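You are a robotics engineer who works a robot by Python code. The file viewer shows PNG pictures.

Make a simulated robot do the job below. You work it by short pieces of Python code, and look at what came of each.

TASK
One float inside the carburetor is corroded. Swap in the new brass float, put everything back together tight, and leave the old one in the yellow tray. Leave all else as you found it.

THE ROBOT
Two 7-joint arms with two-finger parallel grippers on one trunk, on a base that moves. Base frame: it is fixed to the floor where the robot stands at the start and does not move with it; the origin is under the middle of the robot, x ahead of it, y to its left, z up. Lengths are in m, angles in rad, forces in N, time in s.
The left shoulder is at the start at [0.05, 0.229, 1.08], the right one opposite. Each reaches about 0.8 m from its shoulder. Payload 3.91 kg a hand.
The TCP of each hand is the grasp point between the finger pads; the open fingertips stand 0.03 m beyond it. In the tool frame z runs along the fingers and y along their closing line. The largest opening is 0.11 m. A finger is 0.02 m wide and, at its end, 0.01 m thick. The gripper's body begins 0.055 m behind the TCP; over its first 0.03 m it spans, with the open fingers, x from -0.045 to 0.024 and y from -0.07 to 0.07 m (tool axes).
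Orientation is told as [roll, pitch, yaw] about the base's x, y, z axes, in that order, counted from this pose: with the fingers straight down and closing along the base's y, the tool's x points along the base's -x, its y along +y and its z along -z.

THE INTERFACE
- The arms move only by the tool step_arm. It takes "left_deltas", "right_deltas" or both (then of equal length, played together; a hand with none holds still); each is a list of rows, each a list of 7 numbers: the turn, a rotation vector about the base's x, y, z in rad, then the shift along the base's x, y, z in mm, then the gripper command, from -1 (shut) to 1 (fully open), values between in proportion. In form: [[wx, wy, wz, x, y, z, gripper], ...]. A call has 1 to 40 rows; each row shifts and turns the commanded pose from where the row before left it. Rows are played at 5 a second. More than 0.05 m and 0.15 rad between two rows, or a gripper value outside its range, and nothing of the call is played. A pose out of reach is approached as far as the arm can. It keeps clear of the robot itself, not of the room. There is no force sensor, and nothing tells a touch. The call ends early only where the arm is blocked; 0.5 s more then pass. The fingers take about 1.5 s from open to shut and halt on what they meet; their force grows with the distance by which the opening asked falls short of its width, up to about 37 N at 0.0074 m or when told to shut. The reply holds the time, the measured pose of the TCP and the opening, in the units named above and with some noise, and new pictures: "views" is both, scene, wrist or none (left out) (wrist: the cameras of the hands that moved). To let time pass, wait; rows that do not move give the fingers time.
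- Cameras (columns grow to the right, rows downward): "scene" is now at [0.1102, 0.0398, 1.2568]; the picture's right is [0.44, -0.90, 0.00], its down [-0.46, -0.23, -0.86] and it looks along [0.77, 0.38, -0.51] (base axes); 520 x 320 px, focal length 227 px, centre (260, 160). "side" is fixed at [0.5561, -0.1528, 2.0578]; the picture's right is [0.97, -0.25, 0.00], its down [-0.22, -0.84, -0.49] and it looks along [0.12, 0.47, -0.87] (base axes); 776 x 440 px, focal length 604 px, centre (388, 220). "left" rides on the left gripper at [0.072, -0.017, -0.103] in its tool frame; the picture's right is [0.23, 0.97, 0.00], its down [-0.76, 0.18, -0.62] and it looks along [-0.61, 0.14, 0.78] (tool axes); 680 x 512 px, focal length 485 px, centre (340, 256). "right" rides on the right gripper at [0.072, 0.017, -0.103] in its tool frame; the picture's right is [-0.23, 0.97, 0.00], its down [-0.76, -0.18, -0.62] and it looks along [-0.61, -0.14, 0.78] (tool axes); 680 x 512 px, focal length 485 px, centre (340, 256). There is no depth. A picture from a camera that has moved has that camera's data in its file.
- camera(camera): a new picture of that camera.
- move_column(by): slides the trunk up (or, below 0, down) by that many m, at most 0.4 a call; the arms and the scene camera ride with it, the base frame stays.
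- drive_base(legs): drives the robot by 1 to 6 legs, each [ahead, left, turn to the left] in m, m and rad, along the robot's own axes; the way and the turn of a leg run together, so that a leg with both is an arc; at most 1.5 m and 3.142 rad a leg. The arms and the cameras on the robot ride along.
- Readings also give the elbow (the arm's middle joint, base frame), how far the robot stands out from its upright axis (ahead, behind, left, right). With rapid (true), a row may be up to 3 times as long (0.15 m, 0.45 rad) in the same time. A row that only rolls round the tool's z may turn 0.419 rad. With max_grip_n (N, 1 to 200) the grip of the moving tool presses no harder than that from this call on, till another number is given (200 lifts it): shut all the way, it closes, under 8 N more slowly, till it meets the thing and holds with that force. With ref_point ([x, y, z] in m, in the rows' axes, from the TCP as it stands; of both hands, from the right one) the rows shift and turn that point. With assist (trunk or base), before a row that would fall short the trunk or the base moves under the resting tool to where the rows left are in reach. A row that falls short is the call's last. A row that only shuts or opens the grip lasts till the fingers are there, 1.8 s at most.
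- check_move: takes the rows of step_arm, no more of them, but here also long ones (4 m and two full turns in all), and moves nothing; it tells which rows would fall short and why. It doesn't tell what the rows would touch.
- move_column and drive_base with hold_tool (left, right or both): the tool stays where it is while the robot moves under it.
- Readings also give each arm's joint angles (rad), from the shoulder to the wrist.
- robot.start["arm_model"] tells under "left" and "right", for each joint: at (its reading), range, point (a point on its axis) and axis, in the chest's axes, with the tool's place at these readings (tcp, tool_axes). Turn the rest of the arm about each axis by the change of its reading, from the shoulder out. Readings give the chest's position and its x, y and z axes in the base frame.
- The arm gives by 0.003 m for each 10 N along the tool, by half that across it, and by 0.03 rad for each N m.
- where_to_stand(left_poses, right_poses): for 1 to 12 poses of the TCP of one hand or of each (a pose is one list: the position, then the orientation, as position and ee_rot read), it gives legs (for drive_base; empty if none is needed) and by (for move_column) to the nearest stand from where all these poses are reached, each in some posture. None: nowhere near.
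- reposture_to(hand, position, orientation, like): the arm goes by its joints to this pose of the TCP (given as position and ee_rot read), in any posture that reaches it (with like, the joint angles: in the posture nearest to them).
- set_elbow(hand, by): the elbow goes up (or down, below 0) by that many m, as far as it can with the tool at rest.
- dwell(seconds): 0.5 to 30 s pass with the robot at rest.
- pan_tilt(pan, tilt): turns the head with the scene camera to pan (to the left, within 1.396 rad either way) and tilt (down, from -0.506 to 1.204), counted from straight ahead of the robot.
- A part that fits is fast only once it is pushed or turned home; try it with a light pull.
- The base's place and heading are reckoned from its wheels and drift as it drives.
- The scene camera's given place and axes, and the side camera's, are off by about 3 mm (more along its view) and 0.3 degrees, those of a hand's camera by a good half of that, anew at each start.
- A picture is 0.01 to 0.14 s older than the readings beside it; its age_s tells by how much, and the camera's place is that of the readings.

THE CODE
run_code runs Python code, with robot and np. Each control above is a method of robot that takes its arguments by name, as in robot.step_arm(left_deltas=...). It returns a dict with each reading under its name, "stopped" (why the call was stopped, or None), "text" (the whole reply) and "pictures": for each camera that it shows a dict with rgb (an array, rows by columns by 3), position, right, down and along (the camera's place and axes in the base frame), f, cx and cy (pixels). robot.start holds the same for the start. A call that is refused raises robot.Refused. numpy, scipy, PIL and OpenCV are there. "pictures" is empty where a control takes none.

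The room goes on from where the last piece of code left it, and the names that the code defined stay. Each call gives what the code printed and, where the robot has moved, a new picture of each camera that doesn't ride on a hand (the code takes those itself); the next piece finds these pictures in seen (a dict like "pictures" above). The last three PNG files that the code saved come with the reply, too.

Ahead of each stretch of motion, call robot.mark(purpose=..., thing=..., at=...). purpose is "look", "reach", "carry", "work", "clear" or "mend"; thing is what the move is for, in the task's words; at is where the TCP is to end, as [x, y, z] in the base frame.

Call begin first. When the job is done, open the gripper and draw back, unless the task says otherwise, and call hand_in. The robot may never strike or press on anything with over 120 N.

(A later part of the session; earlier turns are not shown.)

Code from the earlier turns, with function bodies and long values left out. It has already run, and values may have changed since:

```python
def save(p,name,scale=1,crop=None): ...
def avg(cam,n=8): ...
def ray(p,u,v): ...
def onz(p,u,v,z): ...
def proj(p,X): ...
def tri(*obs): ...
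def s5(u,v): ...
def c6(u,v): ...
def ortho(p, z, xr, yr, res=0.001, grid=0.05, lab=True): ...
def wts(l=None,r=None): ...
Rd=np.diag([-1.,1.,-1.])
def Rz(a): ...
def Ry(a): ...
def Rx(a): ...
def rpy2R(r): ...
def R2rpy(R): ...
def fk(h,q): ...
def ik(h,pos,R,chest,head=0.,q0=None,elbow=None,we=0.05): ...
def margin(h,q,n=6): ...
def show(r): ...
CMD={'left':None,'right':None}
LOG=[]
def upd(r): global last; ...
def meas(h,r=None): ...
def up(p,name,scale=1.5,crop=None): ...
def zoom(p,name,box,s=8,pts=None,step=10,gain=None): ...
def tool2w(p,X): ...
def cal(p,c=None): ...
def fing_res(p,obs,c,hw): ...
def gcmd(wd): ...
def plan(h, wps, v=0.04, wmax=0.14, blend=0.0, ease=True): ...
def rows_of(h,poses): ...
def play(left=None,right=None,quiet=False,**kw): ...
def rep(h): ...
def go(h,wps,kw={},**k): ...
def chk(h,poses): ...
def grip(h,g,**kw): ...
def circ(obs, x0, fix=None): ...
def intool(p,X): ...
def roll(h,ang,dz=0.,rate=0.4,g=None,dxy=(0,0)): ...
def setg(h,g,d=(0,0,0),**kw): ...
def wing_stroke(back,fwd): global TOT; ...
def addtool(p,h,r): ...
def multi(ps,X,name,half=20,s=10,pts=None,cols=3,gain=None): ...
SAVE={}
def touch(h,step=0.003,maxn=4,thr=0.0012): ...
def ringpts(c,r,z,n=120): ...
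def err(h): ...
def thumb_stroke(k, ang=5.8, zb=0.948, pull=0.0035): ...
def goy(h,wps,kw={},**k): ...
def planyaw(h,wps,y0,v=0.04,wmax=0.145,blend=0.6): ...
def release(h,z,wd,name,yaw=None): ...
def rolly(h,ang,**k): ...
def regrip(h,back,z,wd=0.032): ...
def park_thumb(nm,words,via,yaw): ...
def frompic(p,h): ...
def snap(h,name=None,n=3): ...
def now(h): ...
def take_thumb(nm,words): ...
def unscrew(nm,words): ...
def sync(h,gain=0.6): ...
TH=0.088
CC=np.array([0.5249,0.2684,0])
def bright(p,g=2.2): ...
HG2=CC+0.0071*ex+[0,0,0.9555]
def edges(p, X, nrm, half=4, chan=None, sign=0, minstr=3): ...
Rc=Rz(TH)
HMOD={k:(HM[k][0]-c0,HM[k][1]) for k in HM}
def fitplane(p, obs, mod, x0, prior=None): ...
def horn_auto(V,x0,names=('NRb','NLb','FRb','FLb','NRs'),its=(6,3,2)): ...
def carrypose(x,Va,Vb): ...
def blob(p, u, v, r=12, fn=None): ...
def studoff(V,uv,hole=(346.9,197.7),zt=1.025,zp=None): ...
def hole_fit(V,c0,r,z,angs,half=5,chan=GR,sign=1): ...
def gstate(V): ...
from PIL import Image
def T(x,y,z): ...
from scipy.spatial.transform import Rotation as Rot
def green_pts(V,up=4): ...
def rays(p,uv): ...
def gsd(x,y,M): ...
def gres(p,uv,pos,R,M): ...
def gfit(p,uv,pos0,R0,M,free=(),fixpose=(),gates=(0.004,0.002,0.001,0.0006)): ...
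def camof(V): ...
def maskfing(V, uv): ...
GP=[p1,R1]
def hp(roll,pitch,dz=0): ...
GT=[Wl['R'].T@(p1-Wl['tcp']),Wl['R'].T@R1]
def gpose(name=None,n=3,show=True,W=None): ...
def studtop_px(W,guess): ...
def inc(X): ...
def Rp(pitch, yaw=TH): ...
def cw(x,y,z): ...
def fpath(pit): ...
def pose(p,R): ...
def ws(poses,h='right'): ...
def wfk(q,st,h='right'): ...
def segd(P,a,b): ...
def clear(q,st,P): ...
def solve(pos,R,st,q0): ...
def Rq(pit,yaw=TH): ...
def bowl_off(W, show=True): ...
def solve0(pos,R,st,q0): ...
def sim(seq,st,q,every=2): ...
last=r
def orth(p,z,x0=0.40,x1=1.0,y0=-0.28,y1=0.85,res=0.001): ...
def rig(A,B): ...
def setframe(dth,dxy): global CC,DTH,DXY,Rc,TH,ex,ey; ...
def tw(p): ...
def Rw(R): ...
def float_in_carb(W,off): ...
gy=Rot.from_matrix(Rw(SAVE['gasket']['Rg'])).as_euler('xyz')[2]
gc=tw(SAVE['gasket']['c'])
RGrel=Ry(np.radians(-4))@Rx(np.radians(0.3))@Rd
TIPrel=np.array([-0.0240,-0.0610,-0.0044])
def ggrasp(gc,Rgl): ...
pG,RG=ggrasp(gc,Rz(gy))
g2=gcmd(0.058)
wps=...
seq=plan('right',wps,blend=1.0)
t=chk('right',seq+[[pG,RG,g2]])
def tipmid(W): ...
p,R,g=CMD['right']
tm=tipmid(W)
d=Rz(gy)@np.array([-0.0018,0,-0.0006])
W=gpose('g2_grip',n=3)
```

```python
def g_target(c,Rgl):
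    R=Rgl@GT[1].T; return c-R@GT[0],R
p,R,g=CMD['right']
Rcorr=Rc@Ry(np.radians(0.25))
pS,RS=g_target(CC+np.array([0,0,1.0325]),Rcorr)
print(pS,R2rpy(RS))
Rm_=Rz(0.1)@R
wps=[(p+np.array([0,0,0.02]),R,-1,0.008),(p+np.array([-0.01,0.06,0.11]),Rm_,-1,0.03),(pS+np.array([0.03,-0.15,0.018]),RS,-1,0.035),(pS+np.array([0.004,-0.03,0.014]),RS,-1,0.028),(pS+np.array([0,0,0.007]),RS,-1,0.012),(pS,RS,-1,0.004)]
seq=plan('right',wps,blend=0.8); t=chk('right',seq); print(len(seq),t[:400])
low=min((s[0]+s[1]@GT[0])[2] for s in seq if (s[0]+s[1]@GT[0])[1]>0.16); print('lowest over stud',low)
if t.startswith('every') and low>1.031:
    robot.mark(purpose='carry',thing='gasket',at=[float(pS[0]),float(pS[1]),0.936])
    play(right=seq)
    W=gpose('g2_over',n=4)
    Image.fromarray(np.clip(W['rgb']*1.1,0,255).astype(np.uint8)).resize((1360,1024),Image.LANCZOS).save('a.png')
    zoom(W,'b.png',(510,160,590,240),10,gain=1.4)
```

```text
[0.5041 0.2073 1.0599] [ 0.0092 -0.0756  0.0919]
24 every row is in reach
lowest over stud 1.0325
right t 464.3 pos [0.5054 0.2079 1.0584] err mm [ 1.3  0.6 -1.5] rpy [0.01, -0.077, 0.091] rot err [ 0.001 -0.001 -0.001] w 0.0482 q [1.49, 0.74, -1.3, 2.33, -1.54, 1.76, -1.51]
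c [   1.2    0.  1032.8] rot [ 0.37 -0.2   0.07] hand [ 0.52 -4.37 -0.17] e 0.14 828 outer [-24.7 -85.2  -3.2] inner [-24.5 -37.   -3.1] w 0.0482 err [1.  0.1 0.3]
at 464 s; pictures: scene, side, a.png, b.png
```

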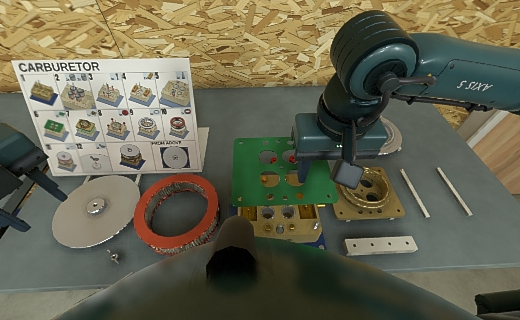

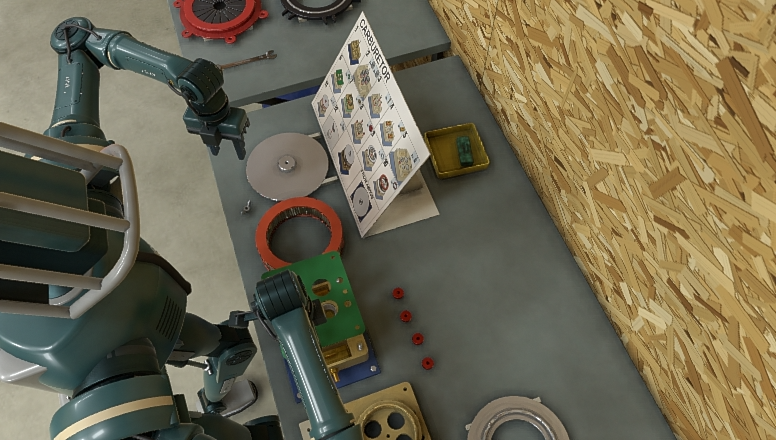

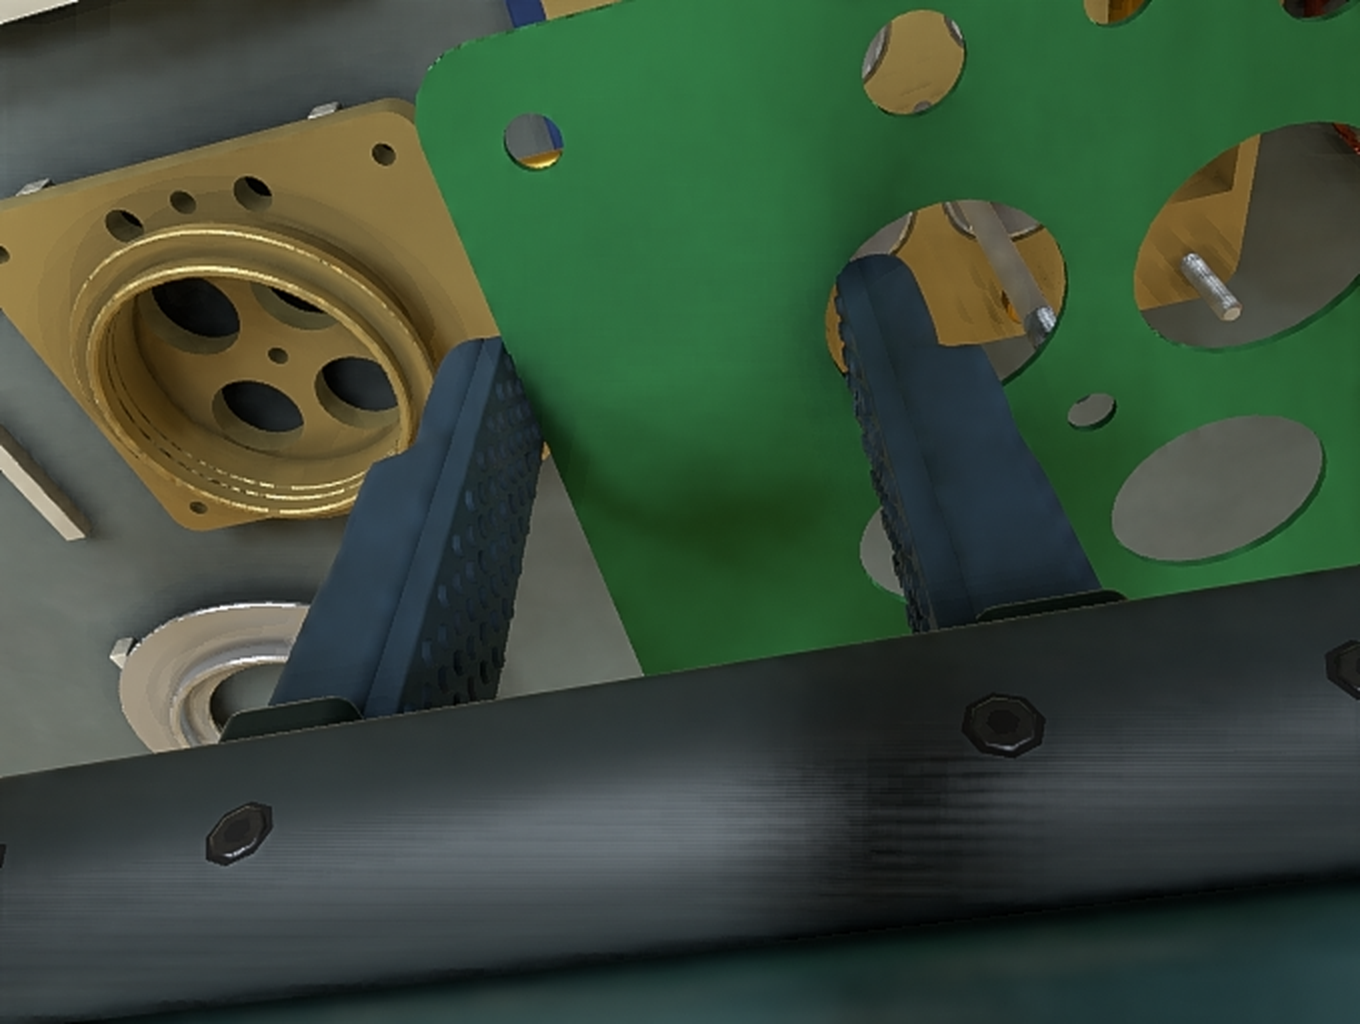

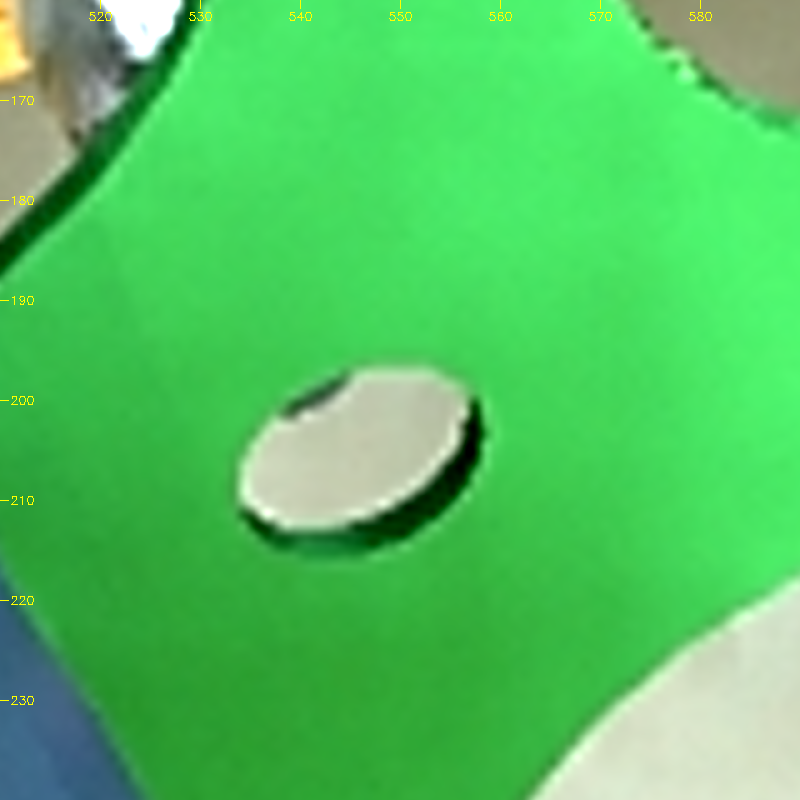

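```python
play(right=setg('right',-1,d=tuple(Rc@np.array([-0.0004,0,-0.002])))+setg('right',-1,d=tuple(Rc@np.array([-0.0004,0,-0.004]))),quiet=True)
W=gpose('g2_t1',n=3); zoom(W,'a.png',(510,160,590,240),10,gain=1.4)
print(last['right_position'],W['tcp'])
```

```text
c [   0.    -1.1 1027.6] rot [ 0.35 -0.23 -0.01] hand [ 0.49 -4.39 -0.24] e 0.13 817 outer [-24.6 -85.2  -3.2] inner [-24.5 -37.   -3.1] w 0.0482 err [ 0.3 -1.1 -0.9]
[0.5042, 0.2084, 1.0538] [0.5041 0.2062 1.055 ]
at 465 s; pictures: scene, side, a.png
```

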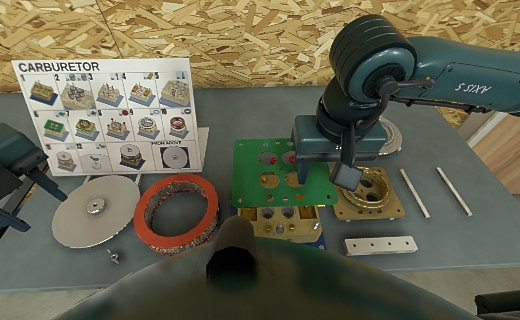

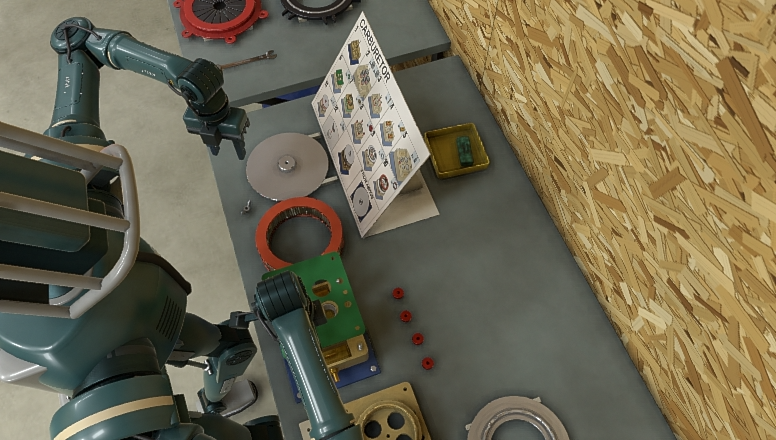

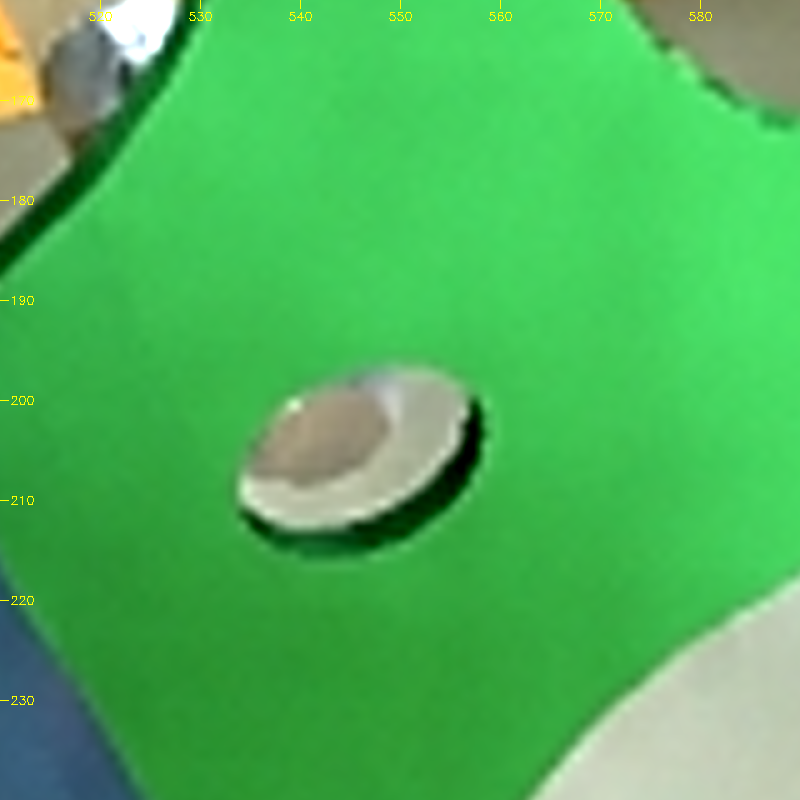

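```python
p,R,g=CMD['right']
go('right',[(p+Rc@np.array([0.0001,-0.0004,-0.007]),R,-1,0.003)],kw=dict(quiet=True))
W=gpose('g2_t2',n=2); zoom(W,'a.png',(510,160,590,240),10,gain=1.4)
tm=tipmid(W)
if GP[0][2]<1.0228 and abs(tm[2]+0.0032)<0.0007:
    p,R,g=CMD['right']
    go('right',[(p+np.array([0,0,0.9395-GP[0][2]]),R,-1,0.01)])
    W=gpose('g2_t3',n=4)
    Image.fromarray(np.clip(W['rgb']*1.1,0,255).astype(np.uint8)).resize((1360,1024),Image.LANCZOS).save('b.png')
    zoom(W,'c.png',(235,30,305,100),12,gain=1.4)
```

```text
c [  -0.3   -1.6 1020.2] rot [ 0.44 -0.07  0.01] hand [ 0.54 -4.32 -0.28] e 0.13 803 outer [-24.6 -85.1  -3.3] inner [-24.4 -36.9  -3.2] w 0.0482 err [-0.  -1.2 -1.4]
right t 468.5 pos [0.5038 0.206  0.9673] err mm [-0.1 -0.9 -0.9] rpy [0.009, -0.077, 0.086] rot err [-0.    -0.001 -0.006] w 0.0482 q [1.34, 0.77, -1.49, 2.35, -1.83, 1.62, -1.52]
c [  0.1  -0.9 940.1] rot [ 0.54 -0.35 -0.25] hand [ 0.64 -4.62 -0.49] e 0.15 811 outer [-24.6 -85.1  -3.4] inner [-24.4 -36.9  -3.3] w 0.0482 err [-0.1 -0.4 -1.1]
at 469 s; pictures: scene, side, a.png, b.png, c.png
```

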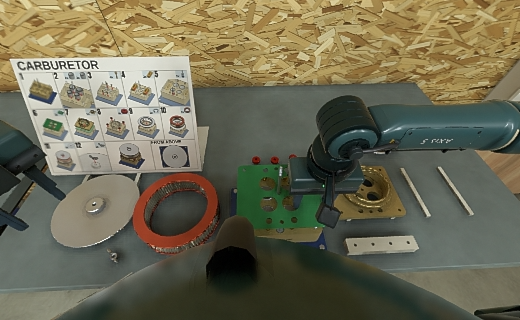

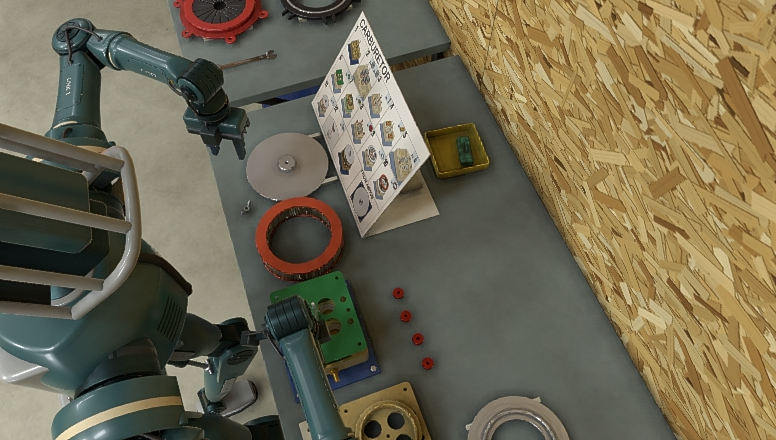

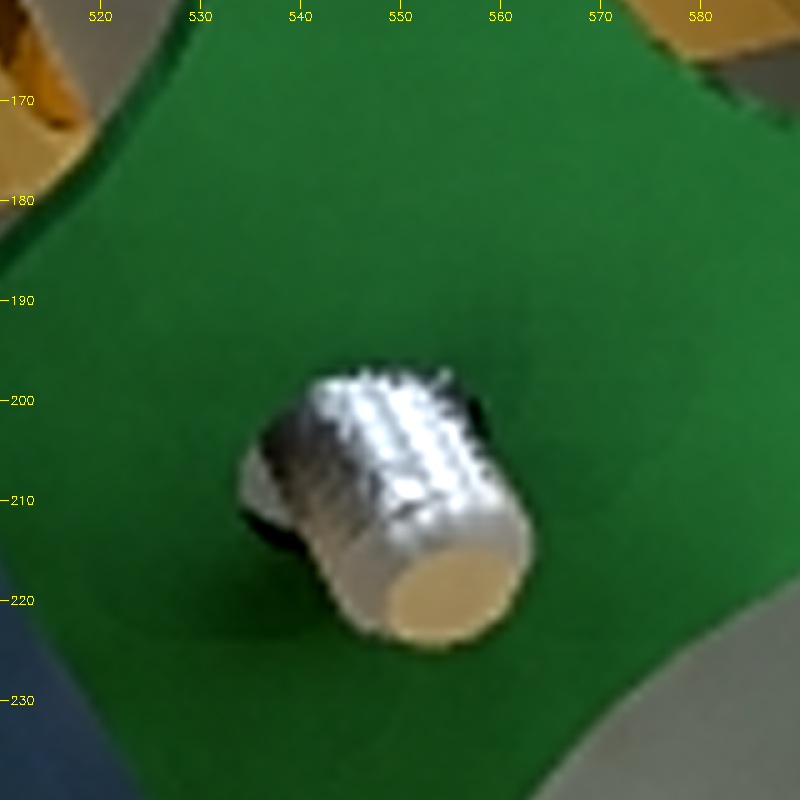

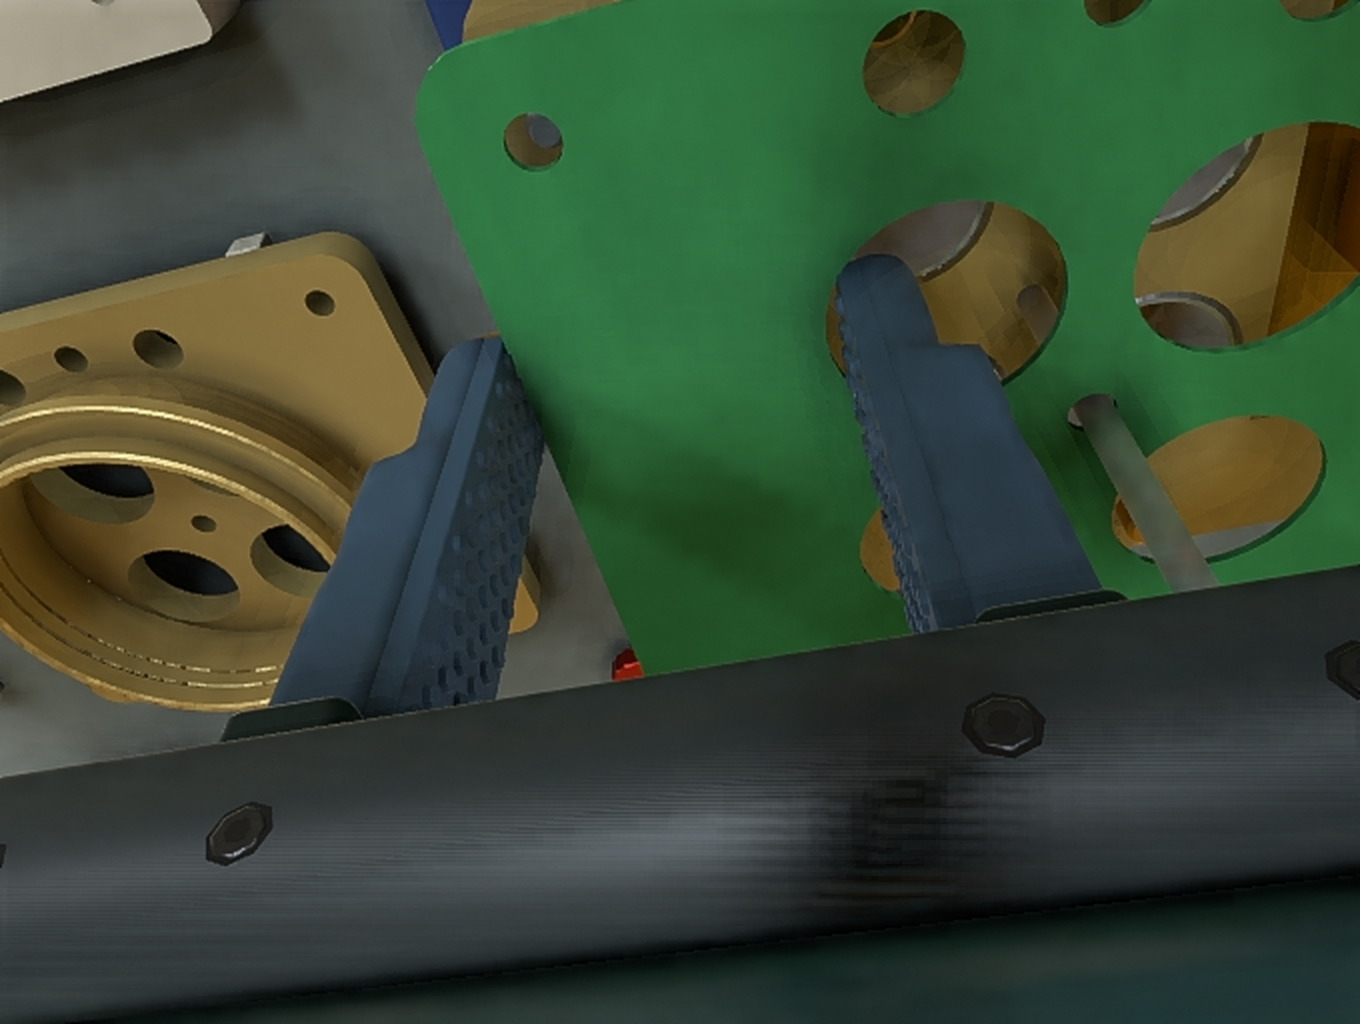

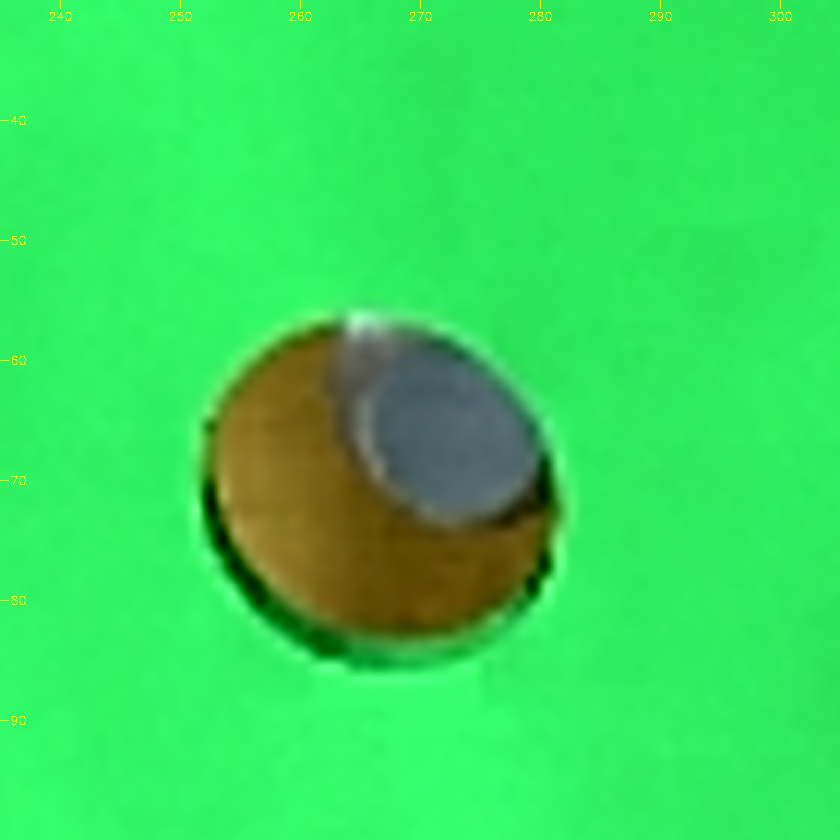

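```python
c=cal(W)
def onplane(c,u,v,p0,R0,z=0):
    o,d=rays(c,np.array([[u,v]],float)); n=R0[:,2]; t=((p0+z*n)-o)@n/(d[0]@n); return o+d[0]*t
hole=onplane(c,266.7,71.0,GP[0],GP[1]); print('hole in gasket',GP[1].T@(hole-GP[0])*1e3)
stud=onz(c,272.5,65.5,0.9335); print('stud-hole',inc(stud)*1e3-inc(hole)*1e3,'stud',inc(stud)*1e3)
zoom(W,'a.png',(510,180,630,300),8,gain=1.3)
# centre stud lateral offset
for uv in ((555,222),(577.5,257.5)):
    print(uv)
```

```text
hole in gasket [-61.7031 -71.3437  -0.    ]
stud-hole [ 1.0201  0.7577 -5.5803] stud [-60.9133 -71.2433 933.5   ]
(555, 222)
(577.5, 257.5)
at 469 s; pictures: a.png
```

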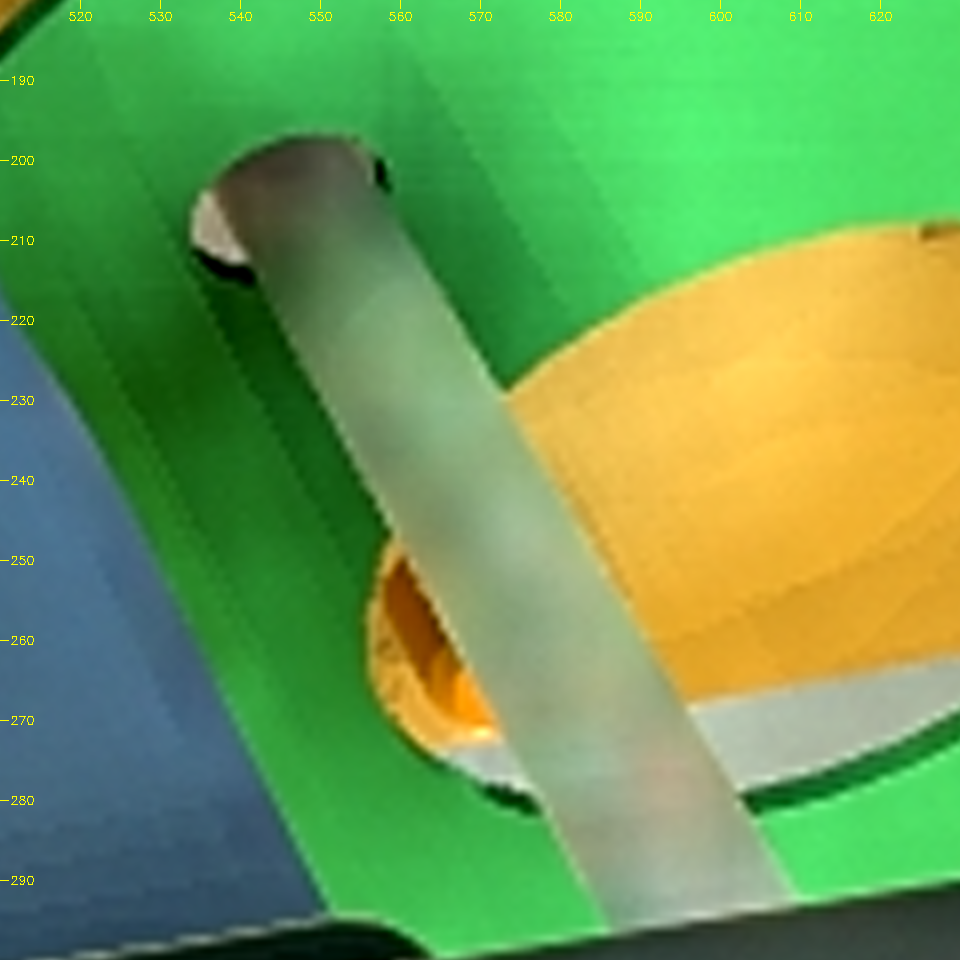

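```python
def gmove(d,rv_deg,v=0.003,g=-1):
    p,R,_=CMD['right']; ctr=p+R@GT[0]
    Rn=Rc@Rot.from_rotvec(np.radians(rv_deg)).as_matrix()@Rc.T@R
    return (ctr+Rc@np.array(d)-Rn@GT[0],Rn,g,v)
go('right',[gmove((0.0006,0.0008,-0.002),(-0.3,0.2,0.2),0.002),gmove((0.0006,0.0008,-0.009),(-0.3,0.2,0.2),0.002)],kw=dict(quiet=True))
W=gpose('g2_t4',n=3)
Image.fromarray(np.clip(W['rgb']*1.1,0,255).astype(np.uint8)).resize((1360,1024),Image.LANCZOS).save('b.png')
C=avg('scene',4); zoom(C,'c.png',(230,150,330,240),10)
```

```text
c [ -0.5   0.1 931.6] rot [-0.23 -0.26  0.41] hand [-0.01 -4.4   0.22] e 0.15 785 outer [-24.6 -85.1  -3.5] inner [-24.4 -36.9  -3.3] w 0.0482 err [-0.8 -0.3 -0.2]
at 470 s; pictures: scene, side, b.png, c.png
```

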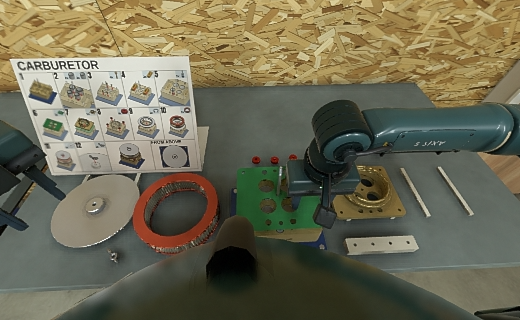

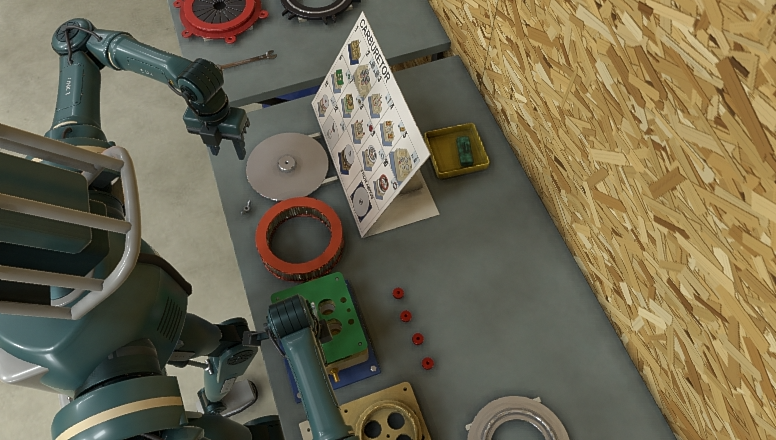

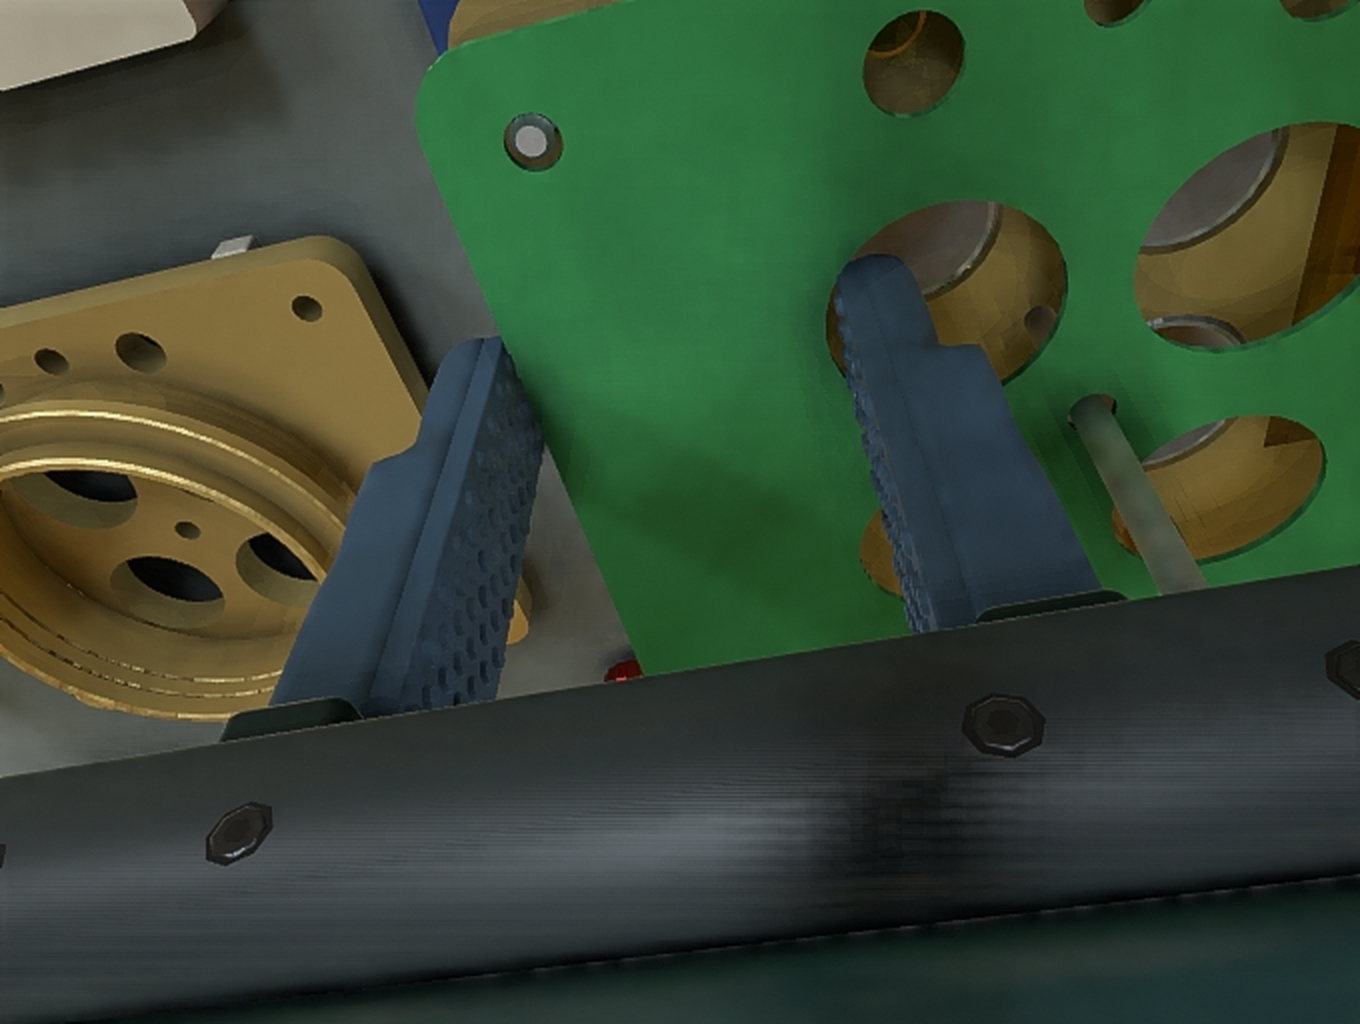

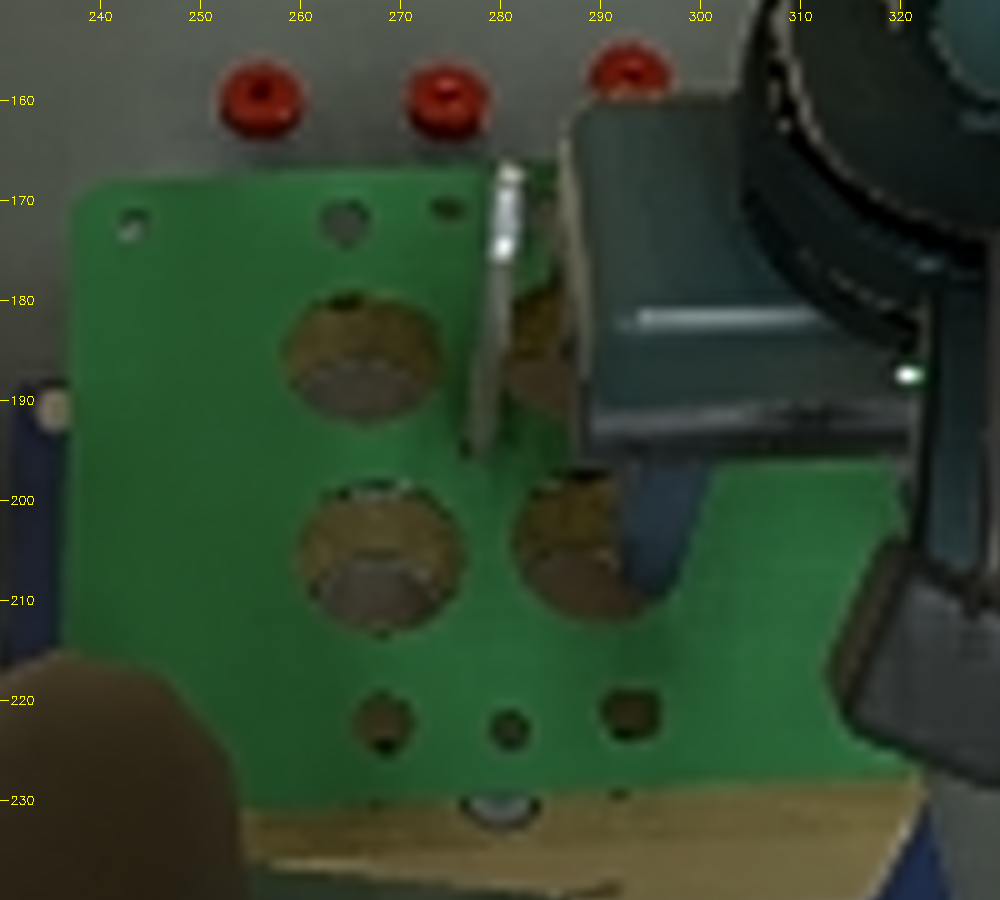

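```python
ok=True
for zt in (0.927,0.920,0.913,0.9086):
    dz=zt-GP[0][2]
    go('right',[gmove((0,0,dz),(0,0,0),0.003)],kw=dict(quiet=True))
    W=gpose('g2_d',n=2); tm=tipmid(W)
    if abs(tm[2]+0.0034)>0.0006 or GP[0][2]-zt>0.002: ok=False;break
print(ok)
Image.fromarray(np.clip(W['rgb']*1.1,0,255).astype(np.uint8)).resize((1360,1024),Image.LANCZOS).save('b.png')
```

```text
c [  0.1  -0.3 926.7] rot [-0.29 -0.2   0.45] hand [-0.02 -4.37  0.26] e 0.17 758 outer [-24.6 -85.1  -3.5] inner [-24.4 -37.   -3.3] w 0.0482 err [-0.1 -0.6 -0.5]
c [ -0.1   0.5 919. ] rot [-0.35 -0.09  0.37] hand [-0.02 -4.31  0.2 ] e 0.17 771 outer [-24.6 -85.2  -3.5] inner [-24.4 -37.   -3.3] w 0.0482 err [-0.4  0.2 -1.3]
c [ -0.9  -0.5 913.4] rot [-0.46 -0.03  0.25] hand [-0.14 -4.36  0.11] e 0.19 787 outer [-24.5 -85.2  -3.5] inner [-24.4 -37.   -3.3] w 0.0482 err [-1.3 -0.8 -0.7]
c [ -1.2   1.2 908.2] rot [-0.47  0.07  0.09] hand [-0.01 -4.37 -0.01] e 0.18 757 outer [-24.5 -85.2  -3.7] inner [-24.4 -37.   -3.4] w 0.0482 err [-1.8  0.7 -1.2]
True
at 474 s; pictures: scene, side, b.png
```

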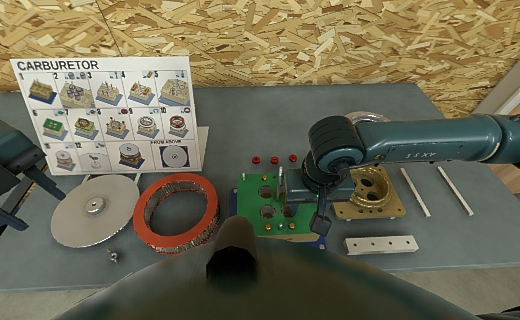

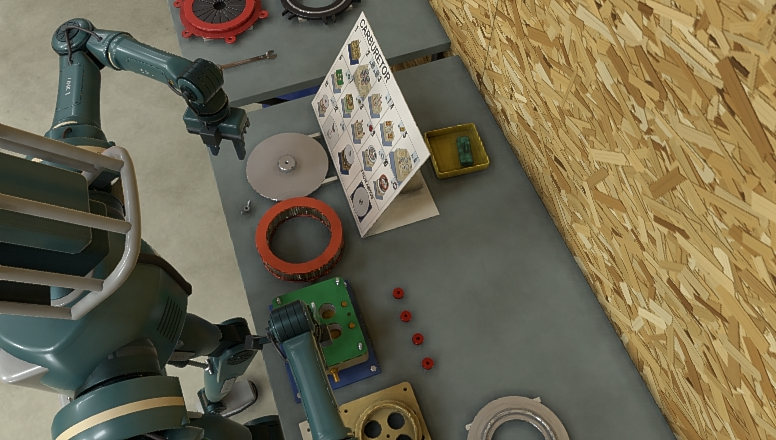

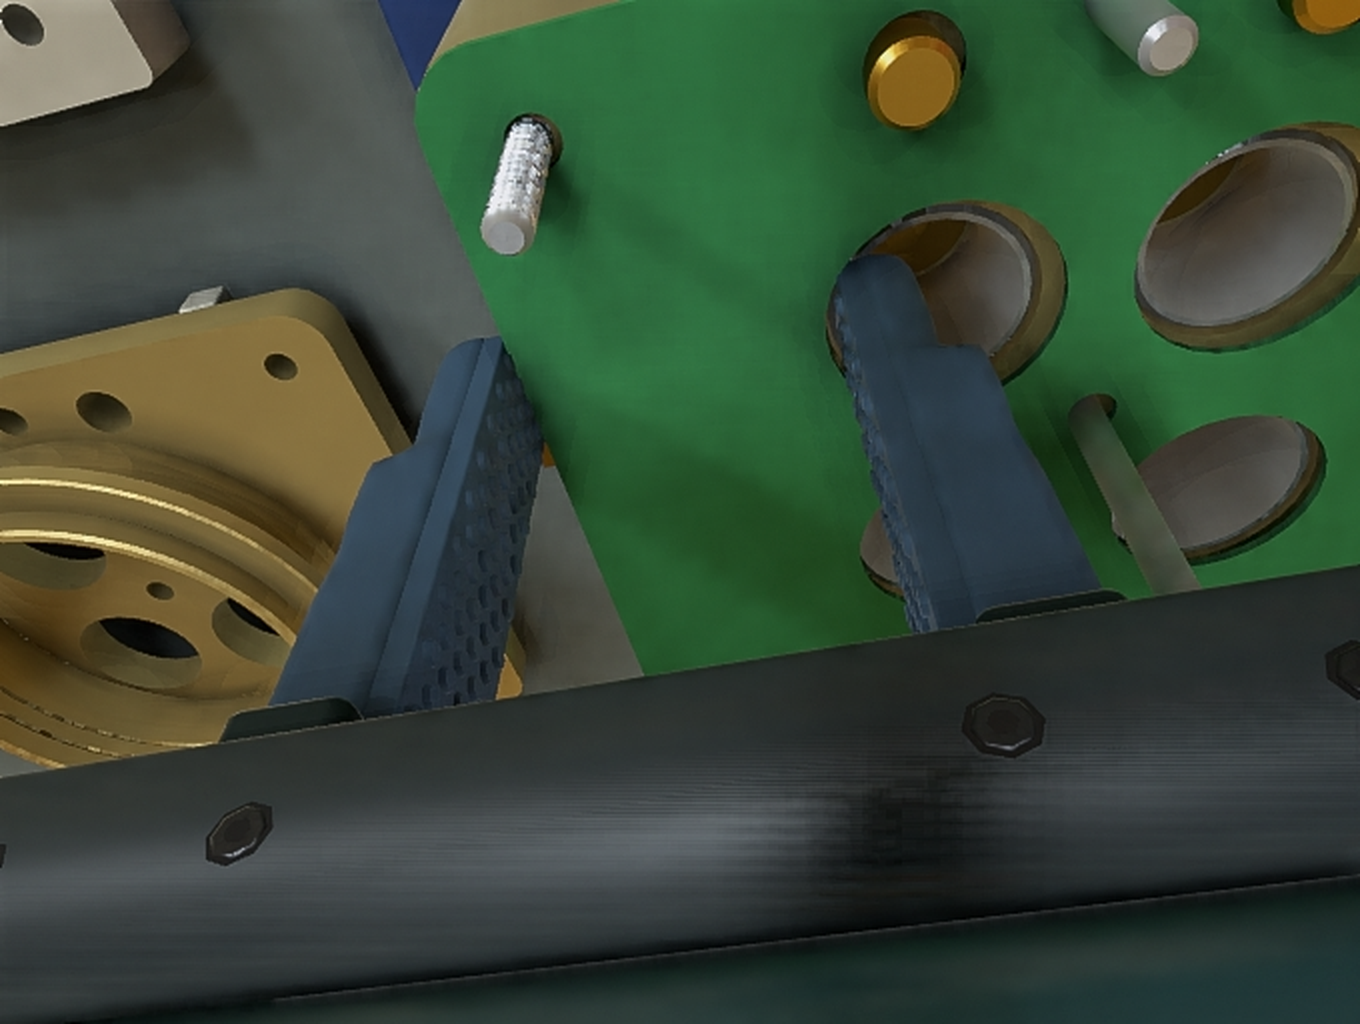

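```python
robot.mark(purpose='clear',thing='gasket',at=[0.504,0.207,0.96])
play(right=setg('right',gcmd(0.055)))
W=gpose('g2_rel',n=3)
Image.fromarray(np.clip(W['rgb']*1.1,0,255).astype(np.uint8)).resize((1360,1024),Image.LANCZOS).save('b.png')
for k,v in SAVE.items():
    if 'p' in v: print(k,np.round(v['p'],4),np.round(R2rpy(v['R']),3),[kk for kk in v if kk not in('p','R')], v.get('m',[None])[0] if v.get('m') is not None else None)
    else: print(k,list(v))
print(HG2)
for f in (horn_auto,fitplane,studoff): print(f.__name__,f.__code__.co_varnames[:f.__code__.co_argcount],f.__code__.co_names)
print(HMOD)
print([x['name'] for x in LOG])
```

```text
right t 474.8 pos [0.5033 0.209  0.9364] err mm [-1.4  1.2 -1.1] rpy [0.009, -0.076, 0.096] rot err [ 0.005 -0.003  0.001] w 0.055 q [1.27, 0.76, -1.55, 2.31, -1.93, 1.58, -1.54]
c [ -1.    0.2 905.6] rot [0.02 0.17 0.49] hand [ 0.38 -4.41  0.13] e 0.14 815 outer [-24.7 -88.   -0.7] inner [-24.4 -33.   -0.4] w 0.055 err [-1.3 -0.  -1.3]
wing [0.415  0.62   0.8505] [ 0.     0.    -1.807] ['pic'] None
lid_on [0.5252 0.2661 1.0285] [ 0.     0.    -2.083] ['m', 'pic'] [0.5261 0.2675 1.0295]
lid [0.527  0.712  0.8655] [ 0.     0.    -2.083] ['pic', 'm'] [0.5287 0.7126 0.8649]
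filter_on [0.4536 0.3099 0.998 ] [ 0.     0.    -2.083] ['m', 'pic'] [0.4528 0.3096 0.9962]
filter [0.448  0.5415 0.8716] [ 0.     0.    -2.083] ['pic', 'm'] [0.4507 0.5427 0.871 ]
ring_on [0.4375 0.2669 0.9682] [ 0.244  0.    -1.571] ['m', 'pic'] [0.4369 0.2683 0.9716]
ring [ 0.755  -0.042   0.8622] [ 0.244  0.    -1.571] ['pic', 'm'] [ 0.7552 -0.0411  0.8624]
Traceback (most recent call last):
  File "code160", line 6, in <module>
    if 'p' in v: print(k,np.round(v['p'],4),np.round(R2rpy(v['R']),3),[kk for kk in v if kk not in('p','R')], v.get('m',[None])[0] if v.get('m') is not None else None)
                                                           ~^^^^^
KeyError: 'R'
at 475 s; pictures: scene, side, b.png
```

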